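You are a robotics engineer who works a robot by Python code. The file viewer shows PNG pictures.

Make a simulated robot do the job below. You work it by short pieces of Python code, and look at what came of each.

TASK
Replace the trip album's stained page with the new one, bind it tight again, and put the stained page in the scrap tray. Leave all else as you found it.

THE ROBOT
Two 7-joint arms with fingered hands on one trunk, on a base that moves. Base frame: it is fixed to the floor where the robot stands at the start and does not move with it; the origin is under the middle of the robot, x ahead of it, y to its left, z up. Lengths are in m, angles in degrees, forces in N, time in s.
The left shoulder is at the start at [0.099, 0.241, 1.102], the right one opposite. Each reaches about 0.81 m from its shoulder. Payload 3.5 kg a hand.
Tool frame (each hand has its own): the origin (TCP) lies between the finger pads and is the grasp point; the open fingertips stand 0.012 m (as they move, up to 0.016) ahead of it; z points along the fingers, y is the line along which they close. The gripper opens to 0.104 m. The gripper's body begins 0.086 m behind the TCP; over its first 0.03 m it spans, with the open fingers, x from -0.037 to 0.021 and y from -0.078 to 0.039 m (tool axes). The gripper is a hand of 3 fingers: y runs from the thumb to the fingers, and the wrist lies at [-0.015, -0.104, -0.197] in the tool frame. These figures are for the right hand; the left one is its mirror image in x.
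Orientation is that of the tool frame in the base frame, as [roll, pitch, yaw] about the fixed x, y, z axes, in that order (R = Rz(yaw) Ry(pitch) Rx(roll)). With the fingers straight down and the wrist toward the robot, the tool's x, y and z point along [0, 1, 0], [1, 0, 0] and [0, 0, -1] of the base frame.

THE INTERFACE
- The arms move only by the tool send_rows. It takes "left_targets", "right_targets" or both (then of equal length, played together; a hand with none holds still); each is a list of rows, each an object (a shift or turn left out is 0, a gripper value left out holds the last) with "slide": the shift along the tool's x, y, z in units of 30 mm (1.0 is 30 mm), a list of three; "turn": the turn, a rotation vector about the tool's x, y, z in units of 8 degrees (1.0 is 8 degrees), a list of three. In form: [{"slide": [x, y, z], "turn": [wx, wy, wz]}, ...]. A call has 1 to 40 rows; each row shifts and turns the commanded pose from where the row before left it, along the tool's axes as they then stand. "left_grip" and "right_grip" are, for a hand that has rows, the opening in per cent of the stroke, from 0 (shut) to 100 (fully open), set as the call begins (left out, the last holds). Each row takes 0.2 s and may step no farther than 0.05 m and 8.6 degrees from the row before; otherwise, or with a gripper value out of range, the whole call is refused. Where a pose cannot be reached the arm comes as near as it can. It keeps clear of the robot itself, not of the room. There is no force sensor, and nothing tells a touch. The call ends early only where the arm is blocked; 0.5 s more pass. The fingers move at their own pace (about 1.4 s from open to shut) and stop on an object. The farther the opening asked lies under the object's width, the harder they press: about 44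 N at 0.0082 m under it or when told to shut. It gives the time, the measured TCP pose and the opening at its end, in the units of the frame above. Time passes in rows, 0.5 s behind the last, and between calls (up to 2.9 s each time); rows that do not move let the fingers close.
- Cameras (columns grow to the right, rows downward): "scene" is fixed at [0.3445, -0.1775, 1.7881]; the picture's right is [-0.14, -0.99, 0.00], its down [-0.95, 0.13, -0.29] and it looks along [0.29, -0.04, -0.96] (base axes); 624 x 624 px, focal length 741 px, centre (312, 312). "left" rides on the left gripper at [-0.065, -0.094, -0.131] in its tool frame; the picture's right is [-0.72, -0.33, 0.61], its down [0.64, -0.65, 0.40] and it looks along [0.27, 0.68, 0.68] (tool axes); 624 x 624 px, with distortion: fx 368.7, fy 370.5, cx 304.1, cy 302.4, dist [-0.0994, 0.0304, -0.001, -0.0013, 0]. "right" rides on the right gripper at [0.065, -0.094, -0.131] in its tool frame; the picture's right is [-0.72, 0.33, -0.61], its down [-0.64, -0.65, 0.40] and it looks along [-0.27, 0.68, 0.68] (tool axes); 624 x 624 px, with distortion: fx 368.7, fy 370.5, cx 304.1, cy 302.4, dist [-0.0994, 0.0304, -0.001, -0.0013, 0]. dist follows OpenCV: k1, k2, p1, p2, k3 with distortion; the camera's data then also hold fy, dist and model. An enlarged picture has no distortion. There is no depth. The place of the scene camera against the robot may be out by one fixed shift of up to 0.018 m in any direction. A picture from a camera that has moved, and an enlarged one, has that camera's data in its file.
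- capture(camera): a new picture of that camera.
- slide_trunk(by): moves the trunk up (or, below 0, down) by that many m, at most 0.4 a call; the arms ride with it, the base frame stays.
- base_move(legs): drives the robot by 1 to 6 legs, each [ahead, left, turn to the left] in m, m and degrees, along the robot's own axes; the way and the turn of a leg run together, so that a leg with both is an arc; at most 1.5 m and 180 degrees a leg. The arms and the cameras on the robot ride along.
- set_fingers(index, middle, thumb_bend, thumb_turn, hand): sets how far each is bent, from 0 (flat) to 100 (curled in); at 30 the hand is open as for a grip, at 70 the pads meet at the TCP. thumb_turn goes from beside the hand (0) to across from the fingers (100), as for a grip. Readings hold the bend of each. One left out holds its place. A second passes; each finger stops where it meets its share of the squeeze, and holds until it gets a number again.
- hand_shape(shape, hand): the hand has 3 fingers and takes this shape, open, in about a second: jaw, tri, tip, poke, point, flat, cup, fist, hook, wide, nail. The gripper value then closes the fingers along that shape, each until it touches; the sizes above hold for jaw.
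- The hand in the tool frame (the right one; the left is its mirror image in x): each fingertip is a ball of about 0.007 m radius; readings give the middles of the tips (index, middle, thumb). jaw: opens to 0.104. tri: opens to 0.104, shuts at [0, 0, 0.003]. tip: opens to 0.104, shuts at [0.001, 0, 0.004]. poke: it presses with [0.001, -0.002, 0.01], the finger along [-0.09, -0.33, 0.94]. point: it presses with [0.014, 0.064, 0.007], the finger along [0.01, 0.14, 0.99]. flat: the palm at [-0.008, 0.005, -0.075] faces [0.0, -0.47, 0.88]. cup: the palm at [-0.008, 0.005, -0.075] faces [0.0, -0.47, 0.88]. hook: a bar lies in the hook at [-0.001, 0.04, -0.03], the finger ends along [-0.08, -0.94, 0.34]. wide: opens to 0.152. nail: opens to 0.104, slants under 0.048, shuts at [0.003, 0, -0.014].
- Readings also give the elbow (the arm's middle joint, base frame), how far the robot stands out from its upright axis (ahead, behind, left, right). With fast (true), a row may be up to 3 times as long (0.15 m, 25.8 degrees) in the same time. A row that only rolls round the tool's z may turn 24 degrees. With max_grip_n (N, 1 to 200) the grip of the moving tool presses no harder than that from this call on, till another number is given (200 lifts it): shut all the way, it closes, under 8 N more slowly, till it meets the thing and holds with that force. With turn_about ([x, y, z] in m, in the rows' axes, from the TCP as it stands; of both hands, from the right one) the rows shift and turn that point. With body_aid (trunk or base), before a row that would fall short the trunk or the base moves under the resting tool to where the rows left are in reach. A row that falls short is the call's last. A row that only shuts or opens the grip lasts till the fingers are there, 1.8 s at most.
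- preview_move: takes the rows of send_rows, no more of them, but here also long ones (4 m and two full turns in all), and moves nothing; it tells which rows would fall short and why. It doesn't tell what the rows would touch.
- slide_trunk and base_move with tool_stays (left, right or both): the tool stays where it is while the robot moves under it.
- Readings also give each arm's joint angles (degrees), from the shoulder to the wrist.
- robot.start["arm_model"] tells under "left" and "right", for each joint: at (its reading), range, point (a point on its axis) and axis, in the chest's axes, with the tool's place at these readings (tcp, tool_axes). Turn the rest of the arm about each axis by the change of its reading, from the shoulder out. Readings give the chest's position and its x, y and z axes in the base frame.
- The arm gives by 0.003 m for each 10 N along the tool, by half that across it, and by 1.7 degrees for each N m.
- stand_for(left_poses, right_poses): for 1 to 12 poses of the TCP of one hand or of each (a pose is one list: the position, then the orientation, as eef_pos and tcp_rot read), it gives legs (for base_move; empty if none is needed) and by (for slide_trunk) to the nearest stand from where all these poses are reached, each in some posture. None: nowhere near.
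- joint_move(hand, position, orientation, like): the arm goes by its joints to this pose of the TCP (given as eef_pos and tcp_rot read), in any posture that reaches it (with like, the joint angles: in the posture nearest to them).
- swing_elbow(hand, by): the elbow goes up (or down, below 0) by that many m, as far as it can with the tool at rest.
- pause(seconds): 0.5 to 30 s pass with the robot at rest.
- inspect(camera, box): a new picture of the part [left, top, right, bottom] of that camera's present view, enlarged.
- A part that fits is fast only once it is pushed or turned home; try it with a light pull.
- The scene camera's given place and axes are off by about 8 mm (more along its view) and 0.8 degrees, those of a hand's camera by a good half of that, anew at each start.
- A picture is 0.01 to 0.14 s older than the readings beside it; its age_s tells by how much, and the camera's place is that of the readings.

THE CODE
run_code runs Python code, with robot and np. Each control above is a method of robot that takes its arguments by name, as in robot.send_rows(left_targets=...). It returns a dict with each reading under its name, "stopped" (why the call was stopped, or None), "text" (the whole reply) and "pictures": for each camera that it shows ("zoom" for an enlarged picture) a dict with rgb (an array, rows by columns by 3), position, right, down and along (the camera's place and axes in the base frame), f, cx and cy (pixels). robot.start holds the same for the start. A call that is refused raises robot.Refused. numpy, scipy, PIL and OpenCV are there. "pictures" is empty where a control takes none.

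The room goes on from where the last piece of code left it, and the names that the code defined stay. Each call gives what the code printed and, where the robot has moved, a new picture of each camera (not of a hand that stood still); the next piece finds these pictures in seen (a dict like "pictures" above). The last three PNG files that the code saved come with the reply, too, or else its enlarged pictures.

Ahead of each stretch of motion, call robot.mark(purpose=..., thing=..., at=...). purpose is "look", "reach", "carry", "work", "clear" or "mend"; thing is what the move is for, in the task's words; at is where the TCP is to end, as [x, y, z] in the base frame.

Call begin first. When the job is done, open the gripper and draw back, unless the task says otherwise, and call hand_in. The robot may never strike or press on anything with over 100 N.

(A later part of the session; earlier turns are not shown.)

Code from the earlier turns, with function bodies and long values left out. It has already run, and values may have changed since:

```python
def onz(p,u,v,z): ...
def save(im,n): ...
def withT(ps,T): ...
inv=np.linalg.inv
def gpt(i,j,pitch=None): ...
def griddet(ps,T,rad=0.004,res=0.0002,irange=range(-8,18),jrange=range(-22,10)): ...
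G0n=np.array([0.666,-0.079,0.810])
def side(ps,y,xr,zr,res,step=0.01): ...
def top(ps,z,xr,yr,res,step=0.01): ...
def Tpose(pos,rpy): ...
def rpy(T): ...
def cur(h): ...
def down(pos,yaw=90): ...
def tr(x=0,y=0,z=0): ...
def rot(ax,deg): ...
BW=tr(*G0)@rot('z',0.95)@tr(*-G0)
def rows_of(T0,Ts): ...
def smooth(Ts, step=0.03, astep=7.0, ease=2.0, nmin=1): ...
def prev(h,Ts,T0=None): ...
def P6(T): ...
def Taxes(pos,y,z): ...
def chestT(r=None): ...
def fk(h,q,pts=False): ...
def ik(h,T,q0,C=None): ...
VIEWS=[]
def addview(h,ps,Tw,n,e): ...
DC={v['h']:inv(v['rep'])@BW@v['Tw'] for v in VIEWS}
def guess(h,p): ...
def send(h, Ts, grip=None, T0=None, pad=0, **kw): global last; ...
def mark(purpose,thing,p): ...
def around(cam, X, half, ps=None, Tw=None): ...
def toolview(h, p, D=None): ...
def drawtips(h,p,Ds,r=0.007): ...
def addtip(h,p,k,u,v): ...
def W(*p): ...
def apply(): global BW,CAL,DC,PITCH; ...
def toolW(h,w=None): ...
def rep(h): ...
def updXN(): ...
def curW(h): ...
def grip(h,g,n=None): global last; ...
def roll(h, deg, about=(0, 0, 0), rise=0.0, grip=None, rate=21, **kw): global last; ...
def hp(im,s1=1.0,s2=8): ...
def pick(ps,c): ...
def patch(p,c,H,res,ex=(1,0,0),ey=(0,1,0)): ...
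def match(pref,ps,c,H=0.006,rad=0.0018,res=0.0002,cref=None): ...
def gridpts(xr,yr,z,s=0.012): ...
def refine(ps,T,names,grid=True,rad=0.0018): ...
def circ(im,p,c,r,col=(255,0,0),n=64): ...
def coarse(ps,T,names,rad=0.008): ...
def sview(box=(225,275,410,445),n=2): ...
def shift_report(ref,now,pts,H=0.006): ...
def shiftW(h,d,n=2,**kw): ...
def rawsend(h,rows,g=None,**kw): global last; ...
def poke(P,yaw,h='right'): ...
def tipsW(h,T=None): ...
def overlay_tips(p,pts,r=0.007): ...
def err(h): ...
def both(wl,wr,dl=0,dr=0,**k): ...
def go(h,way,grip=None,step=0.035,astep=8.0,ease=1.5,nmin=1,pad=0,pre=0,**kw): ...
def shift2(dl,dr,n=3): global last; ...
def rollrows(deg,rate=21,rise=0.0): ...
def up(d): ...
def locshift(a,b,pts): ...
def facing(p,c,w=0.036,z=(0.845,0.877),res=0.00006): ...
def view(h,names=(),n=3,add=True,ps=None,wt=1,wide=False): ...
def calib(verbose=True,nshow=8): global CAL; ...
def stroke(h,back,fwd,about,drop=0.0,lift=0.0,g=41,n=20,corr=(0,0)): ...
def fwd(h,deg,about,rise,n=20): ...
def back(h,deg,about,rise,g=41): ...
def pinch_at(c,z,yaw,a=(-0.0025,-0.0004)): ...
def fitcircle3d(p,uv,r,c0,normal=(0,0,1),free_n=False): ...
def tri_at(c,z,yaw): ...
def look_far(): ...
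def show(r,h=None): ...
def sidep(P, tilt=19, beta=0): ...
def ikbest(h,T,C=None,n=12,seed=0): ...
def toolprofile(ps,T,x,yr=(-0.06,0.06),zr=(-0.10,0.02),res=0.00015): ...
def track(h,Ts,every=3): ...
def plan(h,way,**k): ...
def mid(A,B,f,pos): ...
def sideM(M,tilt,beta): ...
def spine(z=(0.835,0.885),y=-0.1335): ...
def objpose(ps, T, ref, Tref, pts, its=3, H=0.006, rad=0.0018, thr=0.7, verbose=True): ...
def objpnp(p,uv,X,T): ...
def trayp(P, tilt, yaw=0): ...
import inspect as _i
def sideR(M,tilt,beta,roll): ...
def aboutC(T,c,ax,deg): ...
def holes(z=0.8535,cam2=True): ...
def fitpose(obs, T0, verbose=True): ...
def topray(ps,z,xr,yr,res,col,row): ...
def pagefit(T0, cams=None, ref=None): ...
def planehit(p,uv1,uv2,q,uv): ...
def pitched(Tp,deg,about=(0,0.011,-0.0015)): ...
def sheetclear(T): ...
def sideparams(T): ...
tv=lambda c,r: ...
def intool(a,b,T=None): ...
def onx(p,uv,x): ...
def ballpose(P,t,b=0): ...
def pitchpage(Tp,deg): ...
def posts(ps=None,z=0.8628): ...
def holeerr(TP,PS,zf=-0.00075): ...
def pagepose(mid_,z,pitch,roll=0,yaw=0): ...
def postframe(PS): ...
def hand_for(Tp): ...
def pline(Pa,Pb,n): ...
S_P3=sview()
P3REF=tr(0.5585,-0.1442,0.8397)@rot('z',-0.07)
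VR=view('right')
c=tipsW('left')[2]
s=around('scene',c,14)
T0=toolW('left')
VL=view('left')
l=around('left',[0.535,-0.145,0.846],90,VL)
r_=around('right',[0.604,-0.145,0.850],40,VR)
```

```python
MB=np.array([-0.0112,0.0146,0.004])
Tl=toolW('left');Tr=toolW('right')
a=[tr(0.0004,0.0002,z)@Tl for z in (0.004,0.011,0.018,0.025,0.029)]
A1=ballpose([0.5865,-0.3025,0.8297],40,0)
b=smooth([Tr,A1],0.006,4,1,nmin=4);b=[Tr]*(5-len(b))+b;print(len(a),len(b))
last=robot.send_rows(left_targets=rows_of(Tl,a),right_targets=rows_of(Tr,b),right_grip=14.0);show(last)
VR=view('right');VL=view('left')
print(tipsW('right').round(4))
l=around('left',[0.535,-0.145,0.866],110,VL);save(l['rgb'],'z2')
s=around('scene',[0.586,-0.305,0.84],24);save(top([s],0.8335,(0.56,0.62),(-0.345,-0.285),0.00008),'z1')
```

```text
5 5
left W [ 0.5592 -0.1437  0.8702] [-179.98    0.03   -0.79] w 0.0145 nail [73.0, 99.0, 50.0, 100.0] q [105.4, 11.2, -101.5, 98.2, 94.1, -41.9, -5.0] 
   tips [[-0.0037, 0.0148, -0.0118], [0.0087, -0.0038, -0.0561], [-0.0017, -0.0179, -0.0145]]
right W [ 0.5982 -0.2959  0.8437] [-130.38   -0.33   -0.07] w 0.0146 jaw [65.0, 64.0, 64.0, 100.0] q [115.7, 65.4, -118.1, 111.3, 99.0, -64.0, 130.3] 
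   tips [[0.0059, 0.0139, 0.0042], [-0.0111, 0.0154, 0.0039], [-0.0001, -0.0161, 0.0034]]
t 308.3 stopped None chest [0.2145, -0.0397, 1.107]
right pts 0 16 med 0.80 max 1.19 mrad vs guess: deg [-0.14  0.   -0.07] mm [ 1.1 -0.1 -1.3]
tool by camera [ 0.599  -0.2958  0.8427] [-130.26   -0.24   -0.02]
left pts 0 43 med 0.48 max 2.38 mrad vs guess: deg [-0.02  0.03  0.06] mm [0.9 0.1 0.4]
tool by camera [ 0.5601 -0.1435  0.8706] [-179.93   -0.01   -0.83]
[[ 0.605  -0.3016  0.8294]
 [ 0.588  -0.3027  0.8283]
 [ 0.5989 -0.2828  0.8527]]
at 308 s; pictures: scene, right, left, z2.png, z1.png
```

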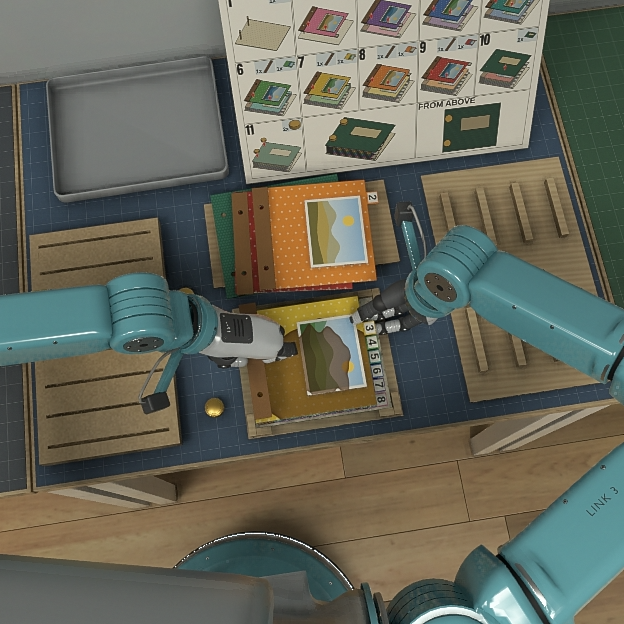

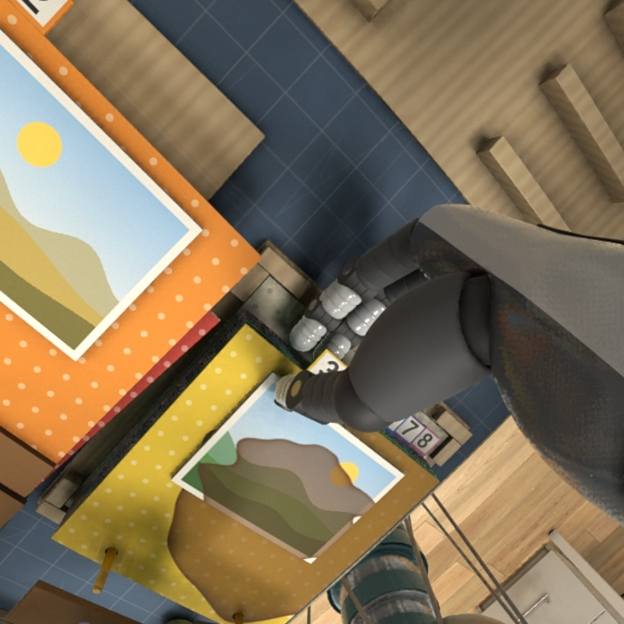

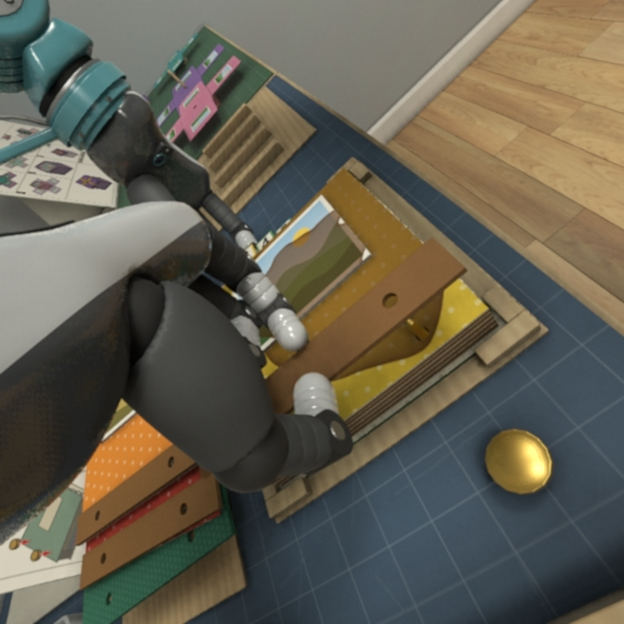

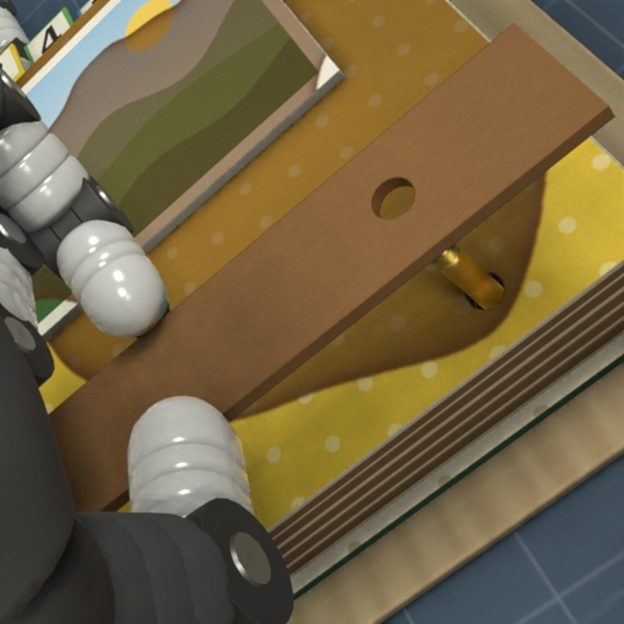

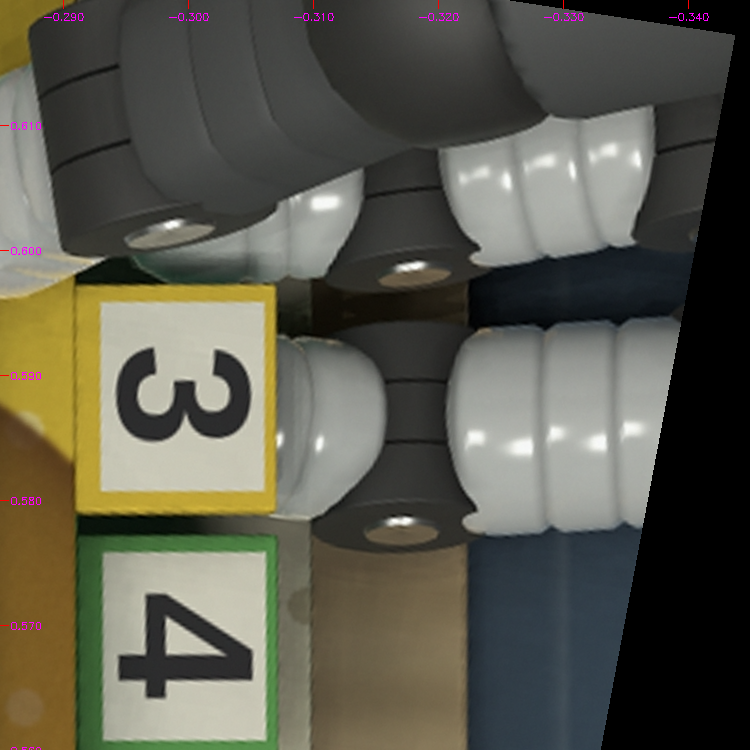

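```python
LSP=toolW('left').copy()
LHOLD=down([0.48,0.19,0.905],0)
wl=[tr(-0.005,0.03,0.012)@LSP,down([0.52,0.02,0.90],0),LHOLD]
G=sideM([0.5590,-0.2713,0.8709],21,0)
wr=[ballpose([0.587,-0.3021,0.837],40,0),ballpose([0.5865,-0.301,0.845],39,0),ballpose([0.585,-0.292,0.8535],37,0),ballpose([0.576,-0.281,0.857],34,0),ballpose([0.556,-0.2765,0.8572],29,0),G]
Tl=toolW('left');Tr=toolW('right')
b=smooth([Tr]+wr,0.008,4,1.5);a=smooth([Tl]+wl,0.03,5,2.5,nmin=len(b));print(len(a),len(b))
b+=[b[-1]]*(len(a)-len(b))
ra,rb=rows_of(Tl,a),rows_of(Tr,b)
print(robot.preview_move(left_targets=ra,right_targets=rb)['text'].split('\n')[0])
mark('reach','stained page',G)
last=robot.send_rows(left_targets=ra,right_targets=rb);show(last)
VR=view('right');Sn=sview()
PPS=[np.array([x,y,0]) for x in (0.04,0.05,0.06) for y in (-0.02,-0.035,-0.05)]+[np.array([x,y,0]) for x in (-0.064,0.064) for y in (-0.07,-0.09,-0.11,-0.13)]+[np.array([x,y,0]) for x in (-0.05,-0.03,-0.01,0.01) for y in (-0.025,-0.045)]+[np.array([x,y,0.0029]) for x,y in ((0.048,-0.062),(-0.048,-0.062),(0.048,-0.136),(-0.048,-0.136),(0.03,-0.088))]
TP=objpose(Sn,pitchpage(P3REF,-11),S_P3,P3REF,PPS,H=0.007,rad=0.003)
PS=posts();print(PS);holeerr(TP,PS)
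tp=[(inv(TP)@np.r_[t,1])[:3].round(4) for t in tipsW('right')];print('tips in page frame',tp)
```

```text
15 12
every row is in reach
left W [0.4792 0.1907 0.9042] [179.83  -0.29  -0.29] w 0.0156 nail [73.0, 100.0, 50.0, 100.0] q [107.9, 82.4, -99.3, 134.6, 113.0, -58.1, -45.4] 
   tips [[-0.0033, 0.0152, -0.0129], [0.0088, -0.0037, -0.0571], [-0.0009, -0.0176, -0.0143]]
right W [ 0.5601 -0.274   0.8715] [-111.08    0.09   -0.14] w 0.0146 jaw [65.0, 64.0, 64.0, 100.0] q [110.6, 76.7, -114.1, 115.7, 114.0, -57.1, 116.3] 
   tips [[0.0059, 0.0139, 0.0042], [-0.0111, 0.0154, 0.0039], [-0.0001, -0.0161, 0.0034]]
t 311.8 stopped None chest [0.2142, -0.0388, 1.1096]
right pts 0 28 med 0.81 max 1.64 mrad vs guess: deg [-0.05  0.06 -0.02] mm [-0.1 -0.2  0.2]
tool by camera [ 0.5598 -0.2743  0.8717] [-111.08    0.15   -0.09]
obj pts 30 med 0.02 [ 0.5574 -0.1442  0.8415] [-10.46  -0.03  -0.97]
[[ 0.5133 -0.1439]
 [ 0.6035 -0.1439]]
holes-posts mm [[-0.91, 0.37], [-1.06, -1.15]] z [0.8408 0.8408]
tips in page frame [array([ 0.0104, -0.1317, -0.0084]), array([-0.0066, -0.1326, -0.0098]), array([ 0.0044, -0.1271,  0.0213])]
at 312 s; pictures: scene, right, left, 1462_zoom.png, 1463_zoom.png, 1464_zoom.png
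```

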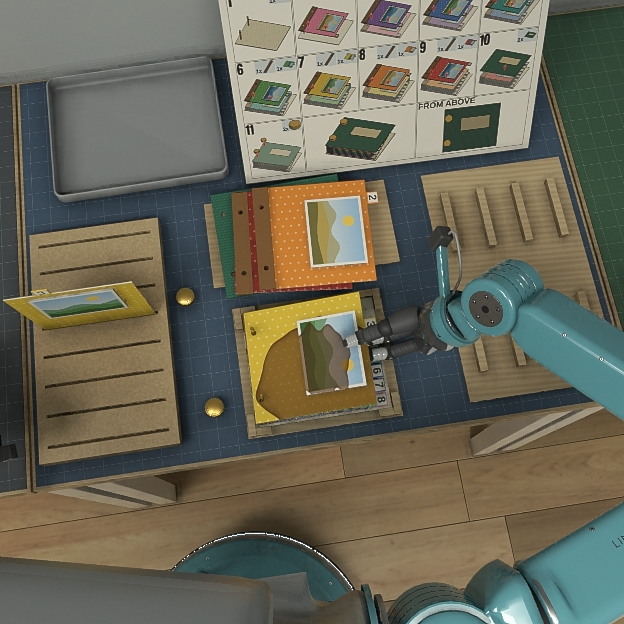

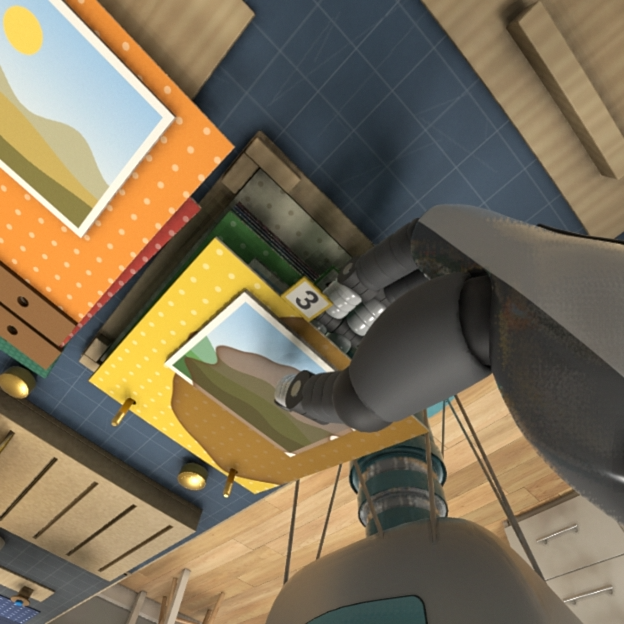

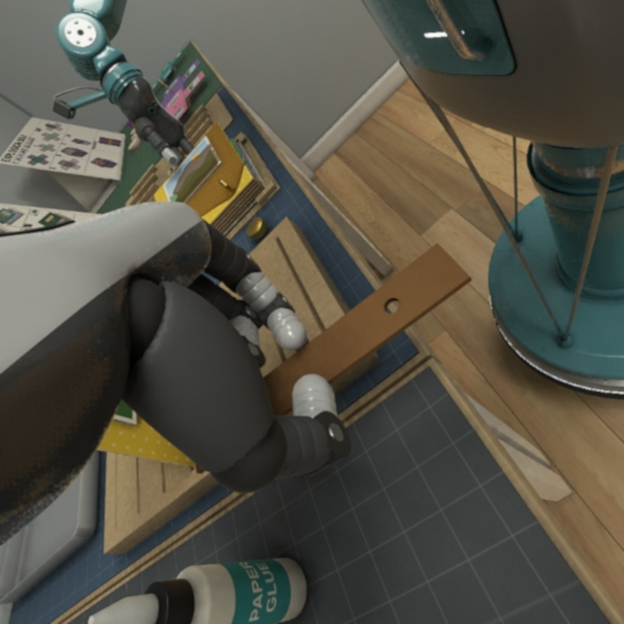

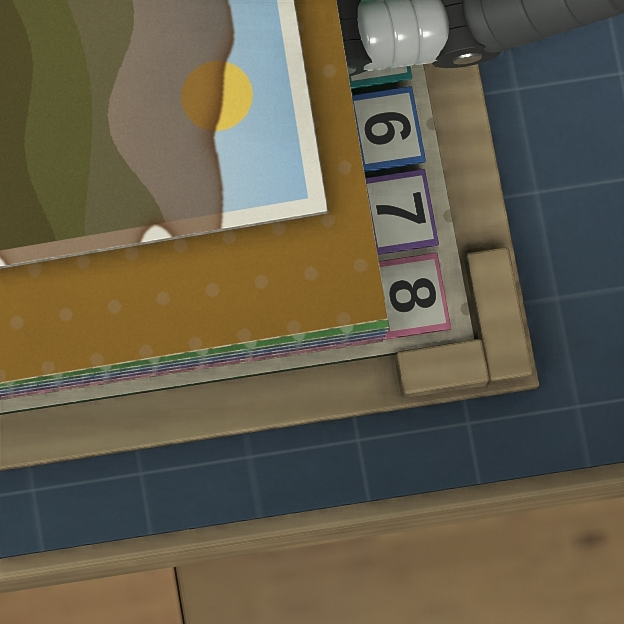

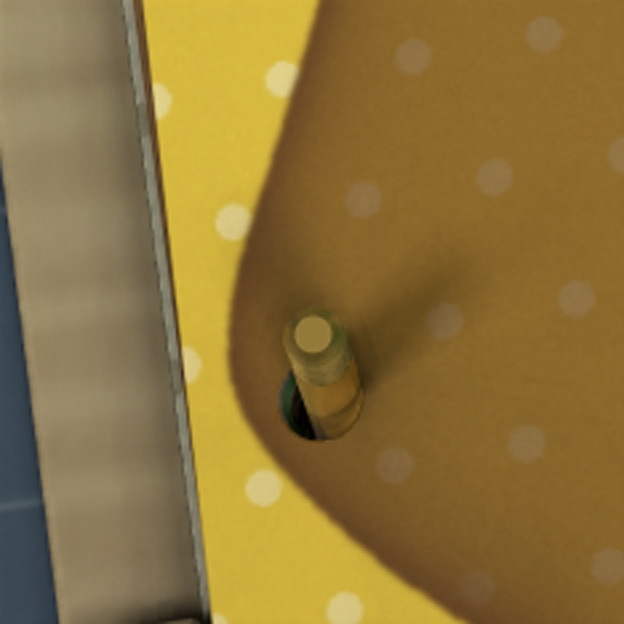

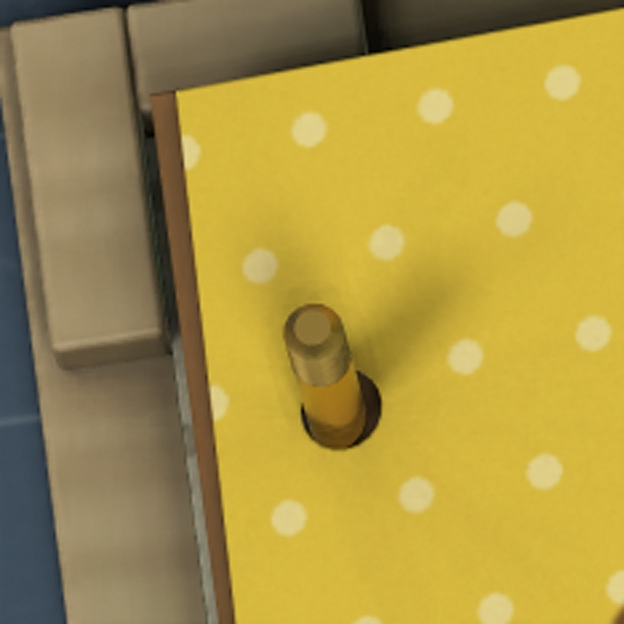

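```python
l0=withT(seen['left'],inv(BW)@rep('left')@DC['left']);print('glue base',onz(l0,280,592,0.812))
grip('right',0,36)
VR=view('right');Sn=sview()
TP=objpose(Sn,pitchpage(P3REF,-12),S_P3,P3REF,PPS,H=0.007,rad=0.003)
PS=posts();print(PS);holeerr(TP,PS)
print('tips in page frame',[(inv(TP)@np.r_[t,1])[:3].round(4) for t in tipsW('right')])
save(holes(0.842),'z1')
```

```text
glue base [0.6092 0.2433 0.812 ]
right W [ 0.5596 -0.2741  0.8711] [-111.2     0.14   -0.01] w 0.0 jaw [70.0, 70.0, 70.0, 100.0] q [110.6, 76.6, -114.1, 115.7, 114.0, -57.1, 116.4] 
   tips [[0.0059, 0.0065, 0.0044], [-0.0089, 0.007, 0.0049], [0.0012, -0.0062, 0.0023]]
t 313.2 stopped None chest [0.2141, -0.0387, 1.1096]
right pts 0 28 med 0.80 max 1.67 mrad vs guess: deg [-0.09 -0.07 -0.01] mm [ 0.2 -0.1  0.3]
tool by camera [ 0.5597 -0.2739  0.8716] [-111.09    0.16   -0.02]
obj pts 30 med 0.02 [ 0.5575 -0.1448  0.8427] [-11.9    0.18  -0.78]
[[ 0.5134 -0.1443]
 [ 0.6036 -0.1444]]
holes-posts mm [[-0.9, -0.09], [-1.05, -1.15]] z [0.8421 0.8418]
tips in page frame [array([ 0.0098, -0.1288, -0.0054]), array([-0.005 , -0.1286, -0.006 ]), array([ 0.005 , -0.1289,  0.0075])]
at 313 s; pictures: scene, right, z1.png
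```

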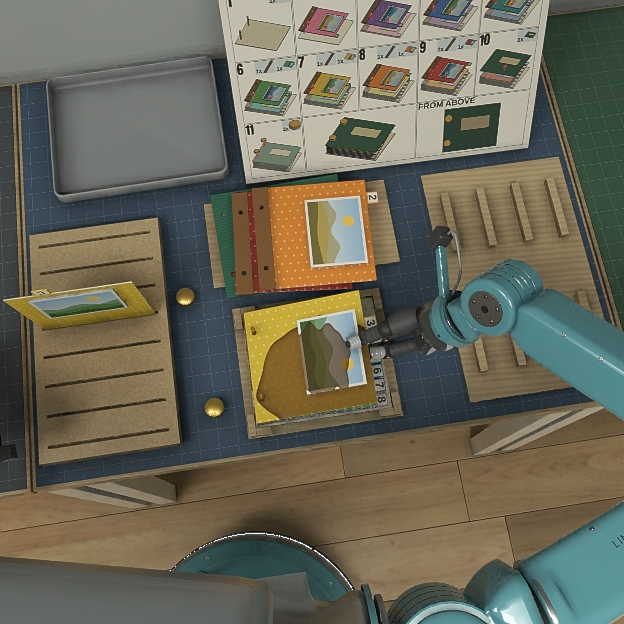

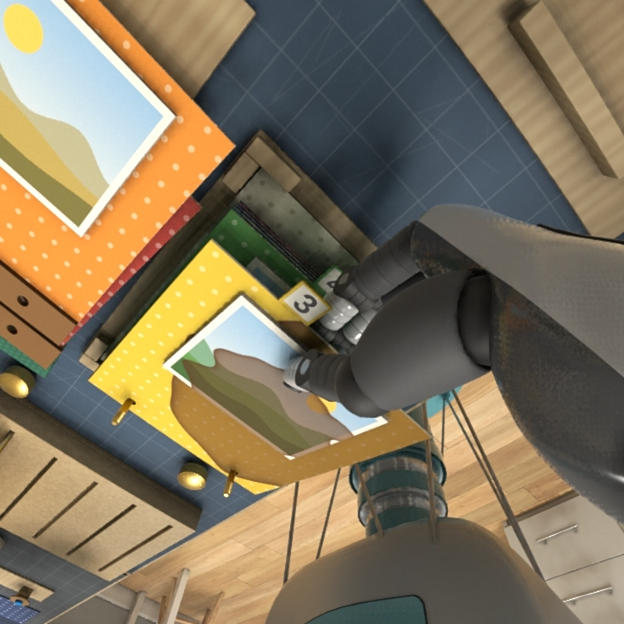

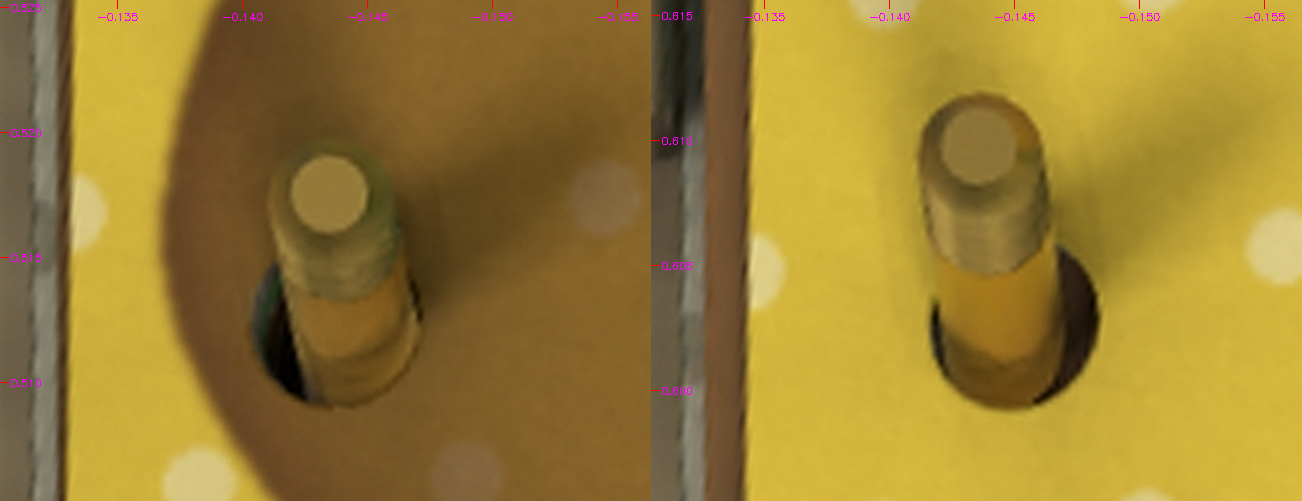

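```python
IH=inv(toolW('right'))@TP;pm,py=postframe(PS);pm=pm-[0,0.0005]
Pa=pagepose(pm+[0,0.0003],0.845,-10.8,0,py);Pb=pagepose(pm+[0,0.0003],0.878,0.0,0,py)
print(sideparams(hand_for(Pb)))
mark('carry','stained page',[0.733,0.058,0.957])
send('right',[hand_for(P) for P in [Pa]+pline(Pa,Pb,8)],T0=toolW('right'))
VR=view('right');Sn=sview()
TP=objpose(Sn,Pb,S_P3,P3REF,PPS,H=0.007,rad=0.004)
TPr=objpose(VR,TP,S_P3,P3REF,PPS,H=0.007,rad=0.003)
print('tips in page frame',[(inv(TP)@np.r_[t,1])[:3].round(4) for t in tipsW('right')])
save(top(Sn,TP[2,3],(0.47,0.65),(-0.33,-0.125),0.00022),'z1')
```

```text
(array([ 0.5621, -0.2733,  0.8792]), np.float64(9.2), np.float64(-0.6), np.float64(-0.2))
right W [ 0.5613 -0.276   0.8794] [-99.4   -0.32   0.54] w 0.0001 jaw [70.0, 70.0, 70.0, 100.0] q [104.8, 78.4, -111.9, 109.7, 129.5, -55.2, 99.0] 
   tips [[0.0071, 0.0058, 0.0046], [-0.008, 0.0059, 0.0037], [0.0007, -0.0068, 0.0027]]
t 315.4 stopped None chest [0.2142, -0.0385, 1.1096]
right pts 0 17 med 1.10 max 1.59 mrad vs guess: deg [-0.22 -0.02 -0.01] mm [ 1.  -1.3  0.1]
tool by camera [ 0.562  -0.2769  0.88  ] [-99.23  -0.19   0.59]
obj pts 30 med 0.02 [ 0.5592 -0.1463  0.858 ] [-9.49  1.27 -0.31]
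obj pts 27 med 0.13 [ 0.5593 -0.1464  0.858 ] [-9.47  1.38 -0.33]
tips in page frame [array([ 0.0102, -0.1278, -0.0053]), array([-0.0049, -0.1289, -0.0058]), array([ 0.0035, -0.1299,  0.0071])]
at 316 s; pictures: scene, right, z1.png
```

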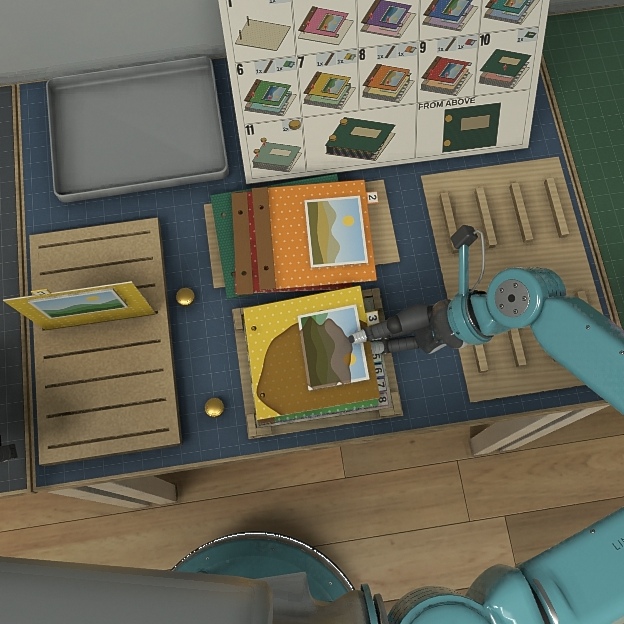

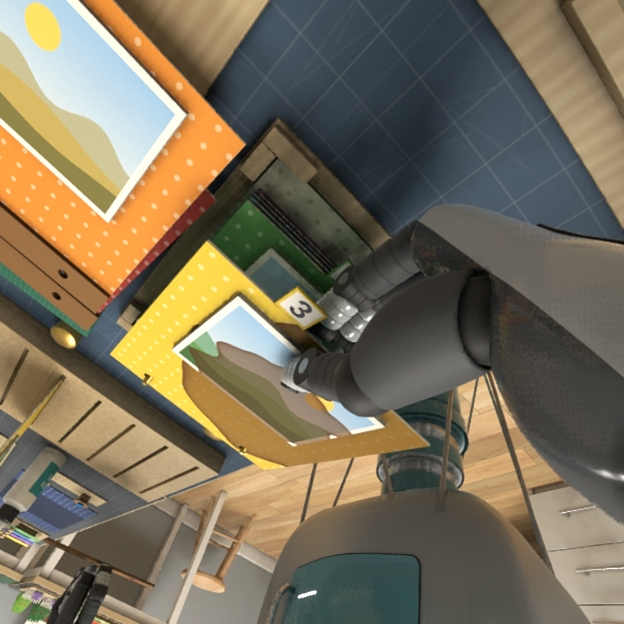

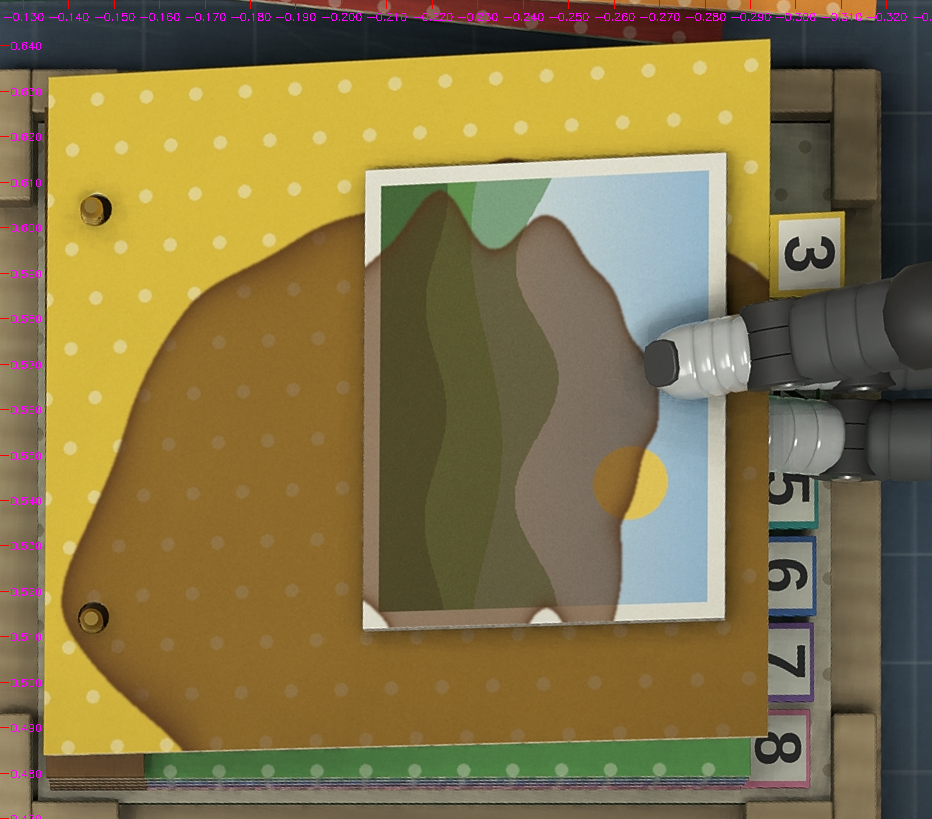

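```python
PS=posts();print(PS);holeerr(TP,PS)
T0=toolW('right')
send('right',[tr(0,0.0012,0.001)@T0,tr(0,0.002,0.004)@T0,tr(0,0.002,0.010)@T0,tr(0,0.002,0.014)@T0],T0=T0)
VR=view('right');Sn=sview()
best=None
for pit in (-3,0,-6):
    G0=toolW('right')@IH@tr(0,-0.129,0)@rot('x',pit)@tr(0,0.129,0)
    TP=objpose(Sn,G0,S_P3,P3REF,PPS,H=0.007,rad=0.004)
    if TP is not G0: break
TPr=objpose(VR,TP,S_P3,P3REF,PPS,H=0.007,rad=0.003)
print('tips in page frame',[(inv(TP)@np.r_[t,1])[:3].round(4) for t in tipsW('right')])
save(top(Sn,TP[2,3],(0.47,0.65),(-0.33,-0.125),0.00022),'z1')
```

```text
[[ 0.5132 -0.1451]
 [ 0.6035 -0.1461]]
holes-posts mm [[1.0, -0.99], [0.63, -0.49]] z [0.8583 0.8563]
right W [ 0.5609 -0.2757  0.8936] [-99.32  -0.35   0.45] w 0.0001 jaw [70.0, 70.0, 70.0, 100.0] q [106.1, 79.3, -110.7, 111.1, 129.1, -56.6, 101.2] 
   tips [[0.006, 0.0052, 0.004], [-0.008, 0.0059, 0.0037], [0.0017, -0.0076, 0.0021]]
t 316.7 stopped None chest [0.2141, -0.0387, 1.1096]
right pts 0 20 med 1.06 max 2.69 mrad vs guess: deg [-1.29 -0.44  0.06] mm [ 2.3 -4.1 -2.1]
tool by camera [ 0.5618 -0.2772  0.8947] [-98.12   0.31   0.43]
obj pts 30 med 0.02 [ 0.5608 -0.1445  0.8748] [-7.61  1.71 -1.5 ]
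obj pts 26 med 0.11 [ 0.5617 -0.1458  0.8793] [-6.58  2.3  -1.52]
tips in page frame [array([ 0.0099, -0.1301, -0.0028]), array([-0.004 , -0.1308, -0.0039]), array([ 0.0053, -0.132 ,  0.0099])]
at 317 s; pictures: scene, right, z1.png
```

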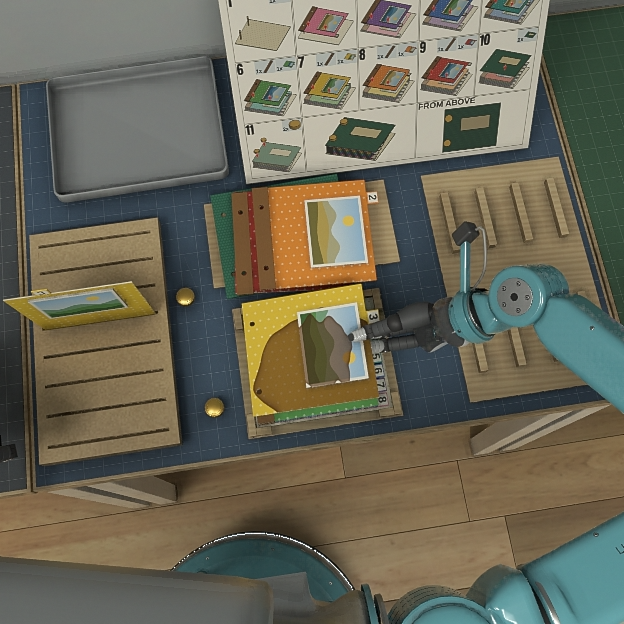

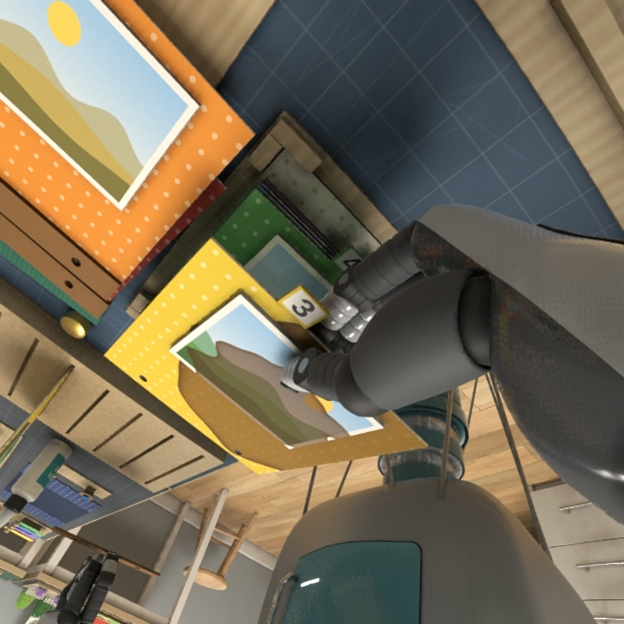

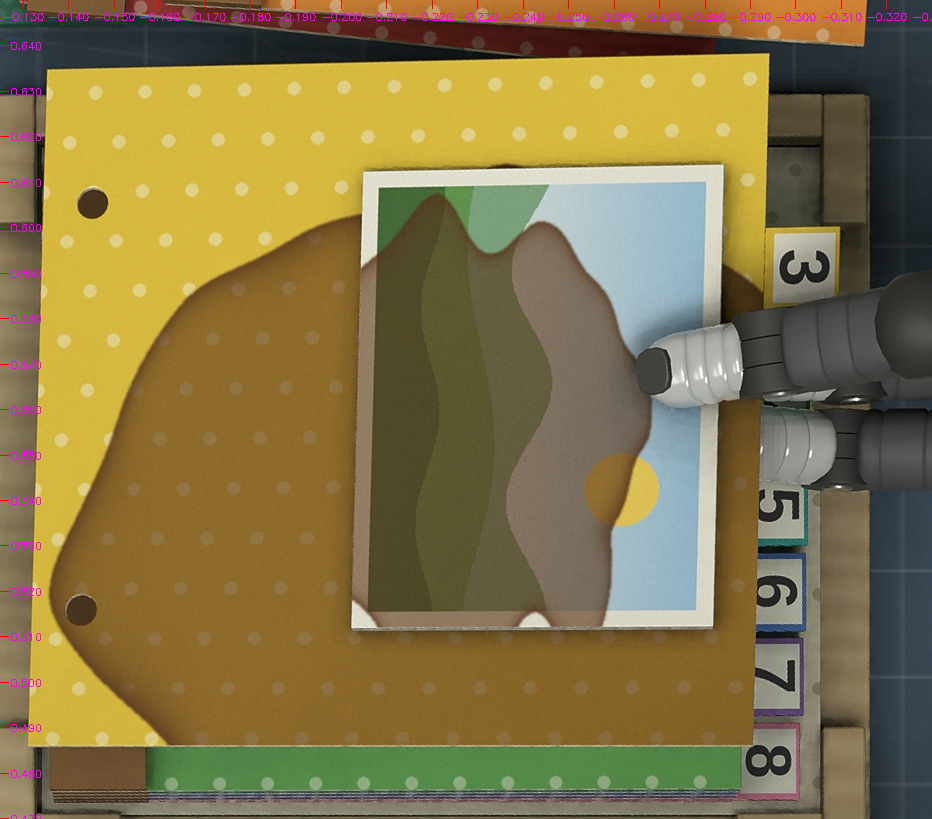

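```python
VIEWS.pop()
T0=curW('right');IH=inv(T0)@TP;print(IH.round(4))
def rackpose(x,y,z): 
    T=np.eye(4);T[:3,:3]=np.array([[0,1,0],[0,0,-1],[-1,0,0]]).T;T[:3,3]=[x,y,z];return T
print(np.linalg.det(rackpose(0,0,0)[:3,:3]))
PH=rackpose(0.7322,0.058,0.860);HH=hand_for(PH);print(HH[:3,3],rpy(HH))
PGRID=np.array([[x,y,0,1] for x in np.linspace(-.075,.075,7) for y in np.linspace(0.011,-.147,7)])
BOX=dict(newpage=((0.645,-0.017,0.81),(0.655,0.133,0.99)),rack=((0.473,-0.032,0.81),(0.793,0.148,0.835)),pile=((0.644,-0.342,0.81),(0.818,-0.11,0.853)),album=((0.48,-0.31,0.81),(0.636,-0.132,0.845)),posts=((0.51,-0.148,0.81),(0.607,-0.141,0.863)),glue=((0.585,0.22,0.81),(0.635,0.27,0.96)))
def boxdist(P,b): lo,hi=np.array(b);return np.linalg.norm(np.maximum(0,np.maximum(lo-P,P-hi)),axis=1).min()
HPTS=np.array([[0,0,0.005,1],[-0.011,0.048,-0.03,1],[-0.011,0.031,-0.003,1],[0,-0.028,-0.016,1],[0.02,0.039,-0.09,1],[-0.037,0.039,-0.09,1],[0.02,-0.078,-0.1,1],[0.085,-0.094,-0.131,1],[0.065,-0.114,-0.131,1]])
def clearance(Ts,IH=None,skip=()):
    out={}
    for k,b in BOX.items():
        if k in skip: continue
        out[k]=(round(min(boxdist((PGRID@(T@IH).T)[:,:3],b) for T in Ts),3) if IH is not None else None,round(min(boxdist((HPTS@T.T)[:,:3],b) for T in Ts),3))
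    print(out,'sheet',min(sheetclear(T) for T in Ts))
way=[mid(T0,HH,0.12,[0.585,-0.265,0.95]),mid(T0,HH,0.55,[0.68,-0.20,1.01]),mid(T0,HH,0.93,[0.732,-0.09,1.012]),mid(T0,HH,1.0,[HH[0,3],0.02,1.003]),HH]
Ts=plan('right',way,step=0.03,astep=7,ease=2.5);clearance(Ts,IH);track('right',Ts,3)
```

```text
[[ 0.9988  0.0289  0.0401  0.0008]
 [ 0.041  -0.0296 -0.9987 -0.0027]
 [-0.0277  0.9991 -0.0308  0.1326]
 [ 0.      0.      0.      1.    ]]
1.0
[0.7308 0.061  0.9925] [178.3021   1.6583  92.3004]
24 every row is in reach
{'newpage': (np.float64(0.055), np.float64(0.051)), 'rack': (np.float64(0.014), np.float64(0.153)), 'pile': (np.float64(0.007), np.float64(0.069)), 'album': (np.float64(0.02), np.float64(0.015)), 'posts': (np.float64(0.017), np.float64(0.127)), 'glue': (np.float64(0.13), np.float64(0.175))} sheet 0.28
0 [ 0.564 -0.275  0.901] [ 86.  79. -87. 111. 124. -61. 104.] 0.0 33
3 [ 0.591 -0.262  0.956] [ 84.  71. -68. 108. 114. -76. 108.] 0.0 36
6 [ 0.631 -0.24   0.99 ] [102.  60. -78. 102. 107. -83. 101.] 0.0 32
9 [ 0.67  -0.211  1.008] [112.  48. -85.  95. 100. -84.  91.] 0.0 31
12 [ 0.702 -0.173  1.011] [116.  37. -89.  92.  89. -82.  83.] 0.0 33
15 [ 0.728 -0.121  1.012] [117.  26. -91.  89.  78. -81.  76.] 0.0 34
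18 [ 0.732 -0.046  1.01 ] [117.  13. -92.  85.  70. -81.  75.] 0.0 34
21 [0.731 0.037 1.   ] [115.  -2. -92.  73.  66. -81.  74.] 0.0 21
23 [0.731 0.061 0.993] [114.  -7. -91.  67.  64. -81.  73.] 0.0 16
at 317 s; pictures: scene
```

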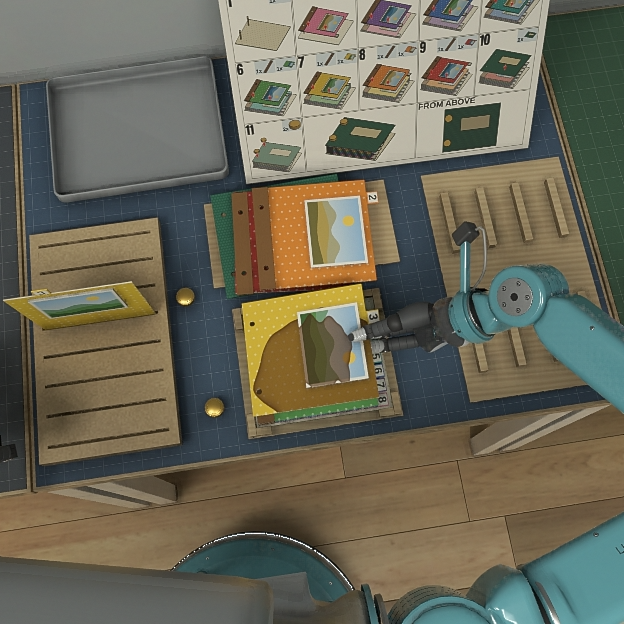

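```python
way=[mid(T0,HH,0.12,[0.585,-0.265,0.955]),mid(T0,HH,0.55,[0.675,-0.20,1.03]),mid(T0,HH,0.93,[0.732,-0.09,1.033]),mid(T0,HH,1.0,[HH[0,3],0.02,1.012]),HH]
Ts=plan('right',way,step=0.03,astep=7,ease=2.5);clearance(Ts,IH)
go('right',way,step=0.03,astep=7,ease=2.5)
VR=view('right')
TPr=objpose(VR,toolW('right')@IH,S_P3,P3REF,PPS,H=0.007,rad=0.004)
s=around('scene',[0.733,0.058,0.87],75);save(s['rgb'],'z1')
```

```text
24 every row is in reach
{'newpage': (np.float64(0.053), np.float64(0.051)), 'rack': (np.float64(0.014), np.float64(0.153)), 'pile': (np.float64(0.026), np.float64(0.069)), 'album': (np.float64(0.033), np.float64(0.015)), 'posts': (np.float64(0.018), np.float64(0.128)), 'glue': (np.float64(0.13), np.float64(0.175))} sheet 0.281
24 rows
right W [0.7295 0.0627 0.9947] [178.06   1.61  92.55] w 0.0 jaw [70.0, 70.0, 70.0, 100.0] q [118.7, -8.0, -97.8, 67.0, 70.6, -76.5, 75.1] 
   tips [[0.006, 0.0052, 0.004], [-0.0086, 0.0063, 0.003], [0.0017, -0.0076, 0.0021]]
t 322.2 stopped None chest [0.2138, -0.0388, 1.1091]
Traceback (most recent call last):
  File "code133", line 4, in <module>
    VR=view('right')
  File "code46", line 5, in view
    ob=griddet(ps,T,rad=0.0062)
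  File "code10", line 25, in griddet
    c=gpt(i,j)
  File "code10", line 10, in gpt
    return G0+np.array([i*pitch[0],j*pitch[1],0])
           ~~^~~~~~~~~~~~~~~~~~~~~~~~~~~~~~~~~~~~
ValueError: operands could not be broadcast together with shapes (4,4) (3,)
at 322 s; pictures: scene, right, 1531_zoom.png, 1532_zoom.png, 1533_zoom.png
```

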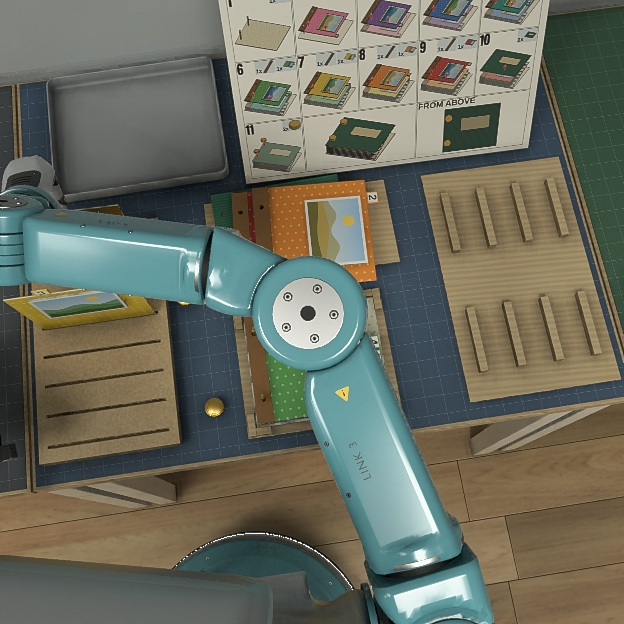

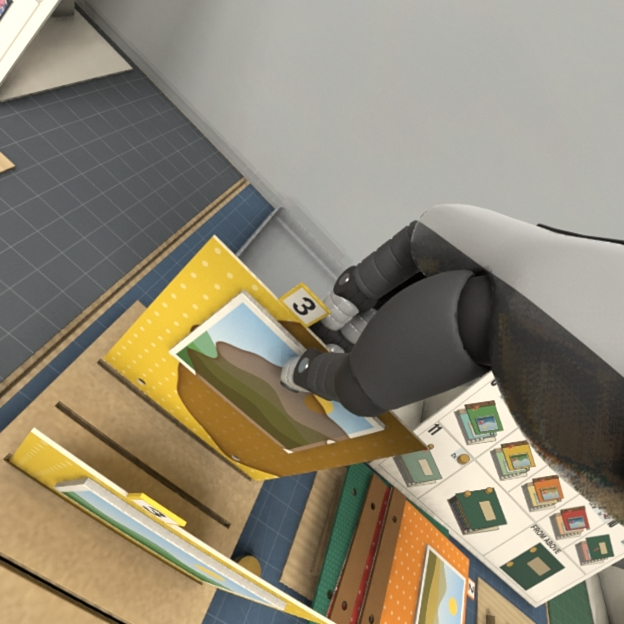

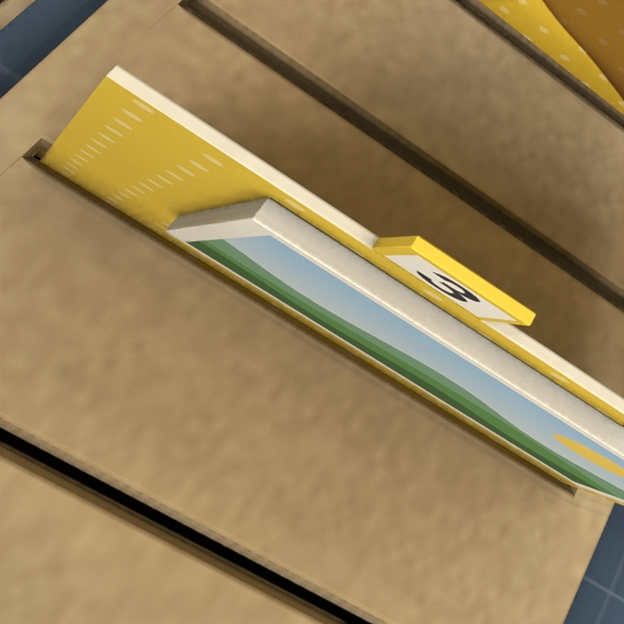

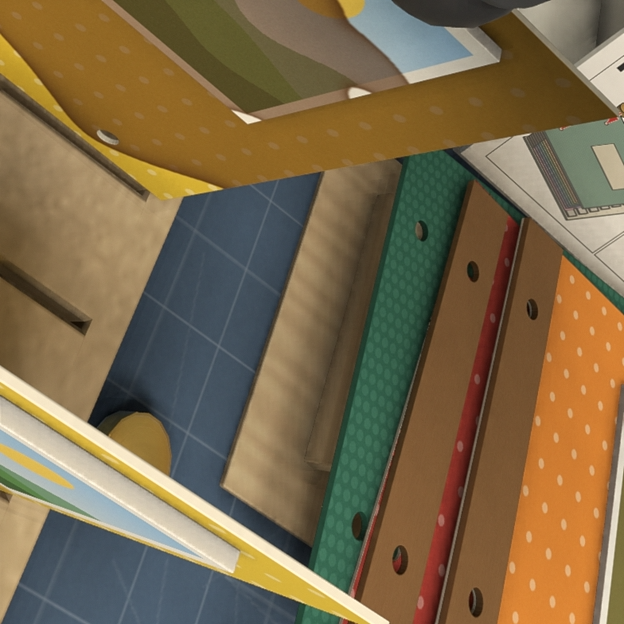

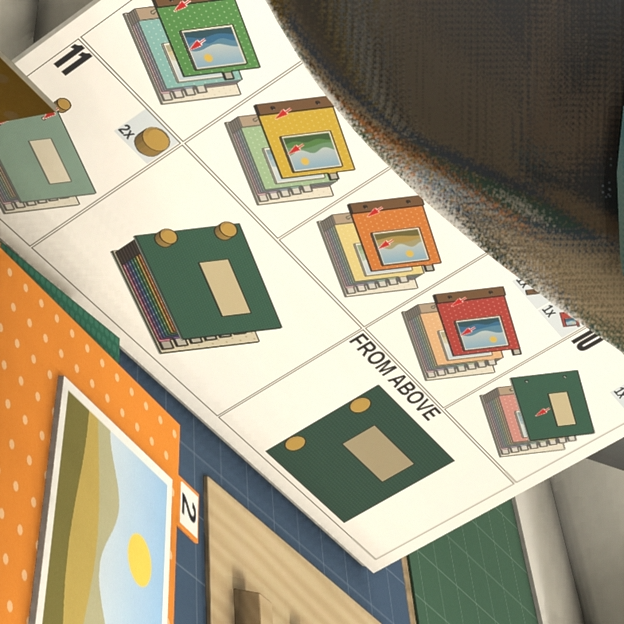

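```python
import linecache,re
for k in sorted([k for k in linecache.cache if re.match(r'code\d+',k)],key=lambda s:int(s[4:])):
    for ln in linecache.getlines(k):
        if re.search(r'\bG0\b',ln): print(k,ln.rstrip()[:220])
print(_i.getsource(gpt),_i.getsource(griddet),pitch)
save(np.zeros((8,8,3),np.uint8),'z1')
```

```text
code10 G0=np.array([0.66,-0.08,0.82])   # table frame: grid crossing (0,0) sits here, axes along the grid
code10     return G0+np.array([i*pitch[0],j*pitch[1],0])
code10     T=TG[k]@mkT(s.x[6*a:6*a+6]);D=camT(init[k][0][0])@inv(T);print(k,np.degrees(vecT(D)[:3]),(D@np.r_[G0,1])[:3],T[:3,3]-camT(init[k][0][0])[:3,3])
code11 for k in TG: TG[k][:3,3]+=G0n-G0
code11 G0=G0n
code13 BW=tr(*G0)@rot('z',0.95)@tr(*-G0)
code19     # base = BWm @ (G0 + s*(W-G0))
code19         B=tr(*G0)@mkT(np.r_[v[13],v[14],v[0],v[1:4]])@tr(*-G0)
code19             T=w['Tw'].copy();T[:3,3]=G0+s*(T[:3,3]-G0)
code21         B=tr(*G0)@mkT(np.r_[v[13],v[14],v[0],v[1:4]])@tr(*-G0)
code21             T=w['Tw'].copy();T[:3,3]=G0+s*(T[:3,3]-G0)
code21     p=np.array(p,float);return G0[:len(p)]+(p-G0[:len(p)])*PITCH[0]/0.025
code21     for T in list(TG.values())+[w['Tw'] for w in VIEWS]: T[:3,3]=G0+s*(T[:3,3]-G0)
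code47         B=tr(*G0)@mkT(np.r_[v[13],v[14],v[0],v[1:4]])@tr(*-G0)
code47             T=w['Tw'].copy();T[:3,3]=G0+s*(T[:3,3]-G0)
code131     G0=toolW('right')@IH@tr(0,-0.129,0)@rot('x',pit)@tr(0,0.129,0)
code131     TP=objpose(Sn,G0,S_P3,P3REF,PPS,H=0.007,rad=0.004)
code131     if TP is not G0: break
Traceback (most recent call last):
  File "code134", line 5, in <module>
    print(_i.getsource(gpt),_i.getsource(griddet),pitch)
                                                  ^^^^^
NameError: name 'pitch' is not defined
at 322 s; pictures: none, as the robot has not moved
```

```python
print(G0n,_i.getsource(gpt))
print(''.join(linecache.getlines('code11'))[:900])
G0=np.array(G0n,float)
VR=view('right')
TPr=objpose(VR,curW('right')@IH,S_P3,P3REF,PPS,H=0.007,rad=0.004)
save(top(VR,0.835,(0.64,0.80),(-0.06,0.16),0.0002),'z1')
```

```text
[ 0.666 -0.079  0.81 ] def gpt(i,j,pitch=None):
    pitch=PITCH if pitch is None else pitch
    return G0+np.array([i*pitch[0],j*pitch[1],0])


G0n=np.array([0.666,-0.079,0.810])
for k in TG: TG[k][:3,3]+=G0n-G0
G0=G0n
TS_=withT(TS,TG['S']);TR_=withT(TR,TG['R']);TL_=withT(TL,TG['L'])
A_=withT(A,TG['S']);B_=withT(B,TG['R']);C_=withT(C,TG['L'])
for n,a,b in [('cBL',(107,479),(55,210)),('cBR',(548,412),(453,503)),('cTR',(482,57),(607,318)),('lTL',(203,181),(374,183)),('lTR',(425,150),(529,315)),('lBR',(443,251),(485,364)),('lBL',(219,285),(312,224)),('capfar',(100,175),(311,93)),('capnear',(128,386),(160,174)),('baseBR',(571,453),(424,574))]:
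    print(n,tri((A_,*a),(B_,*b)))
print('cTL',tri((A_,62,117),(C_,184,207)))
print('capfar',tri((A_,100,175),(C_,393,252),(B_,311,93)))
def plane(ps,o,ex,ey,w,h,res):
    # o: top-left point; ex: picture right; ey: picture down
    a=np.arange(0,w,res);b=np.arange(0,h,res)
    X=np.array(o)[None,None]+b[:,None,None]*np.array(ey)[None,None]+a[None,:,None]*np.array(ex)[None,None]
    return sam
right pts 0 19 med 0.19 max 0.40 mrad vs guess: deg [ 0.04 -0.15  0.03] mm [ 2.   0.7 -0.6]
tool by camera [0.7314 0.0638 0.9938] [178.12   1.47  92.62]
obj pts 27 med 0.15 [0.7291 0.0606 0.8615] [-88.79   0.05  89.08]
at 322 s; pictures: z1.png
```

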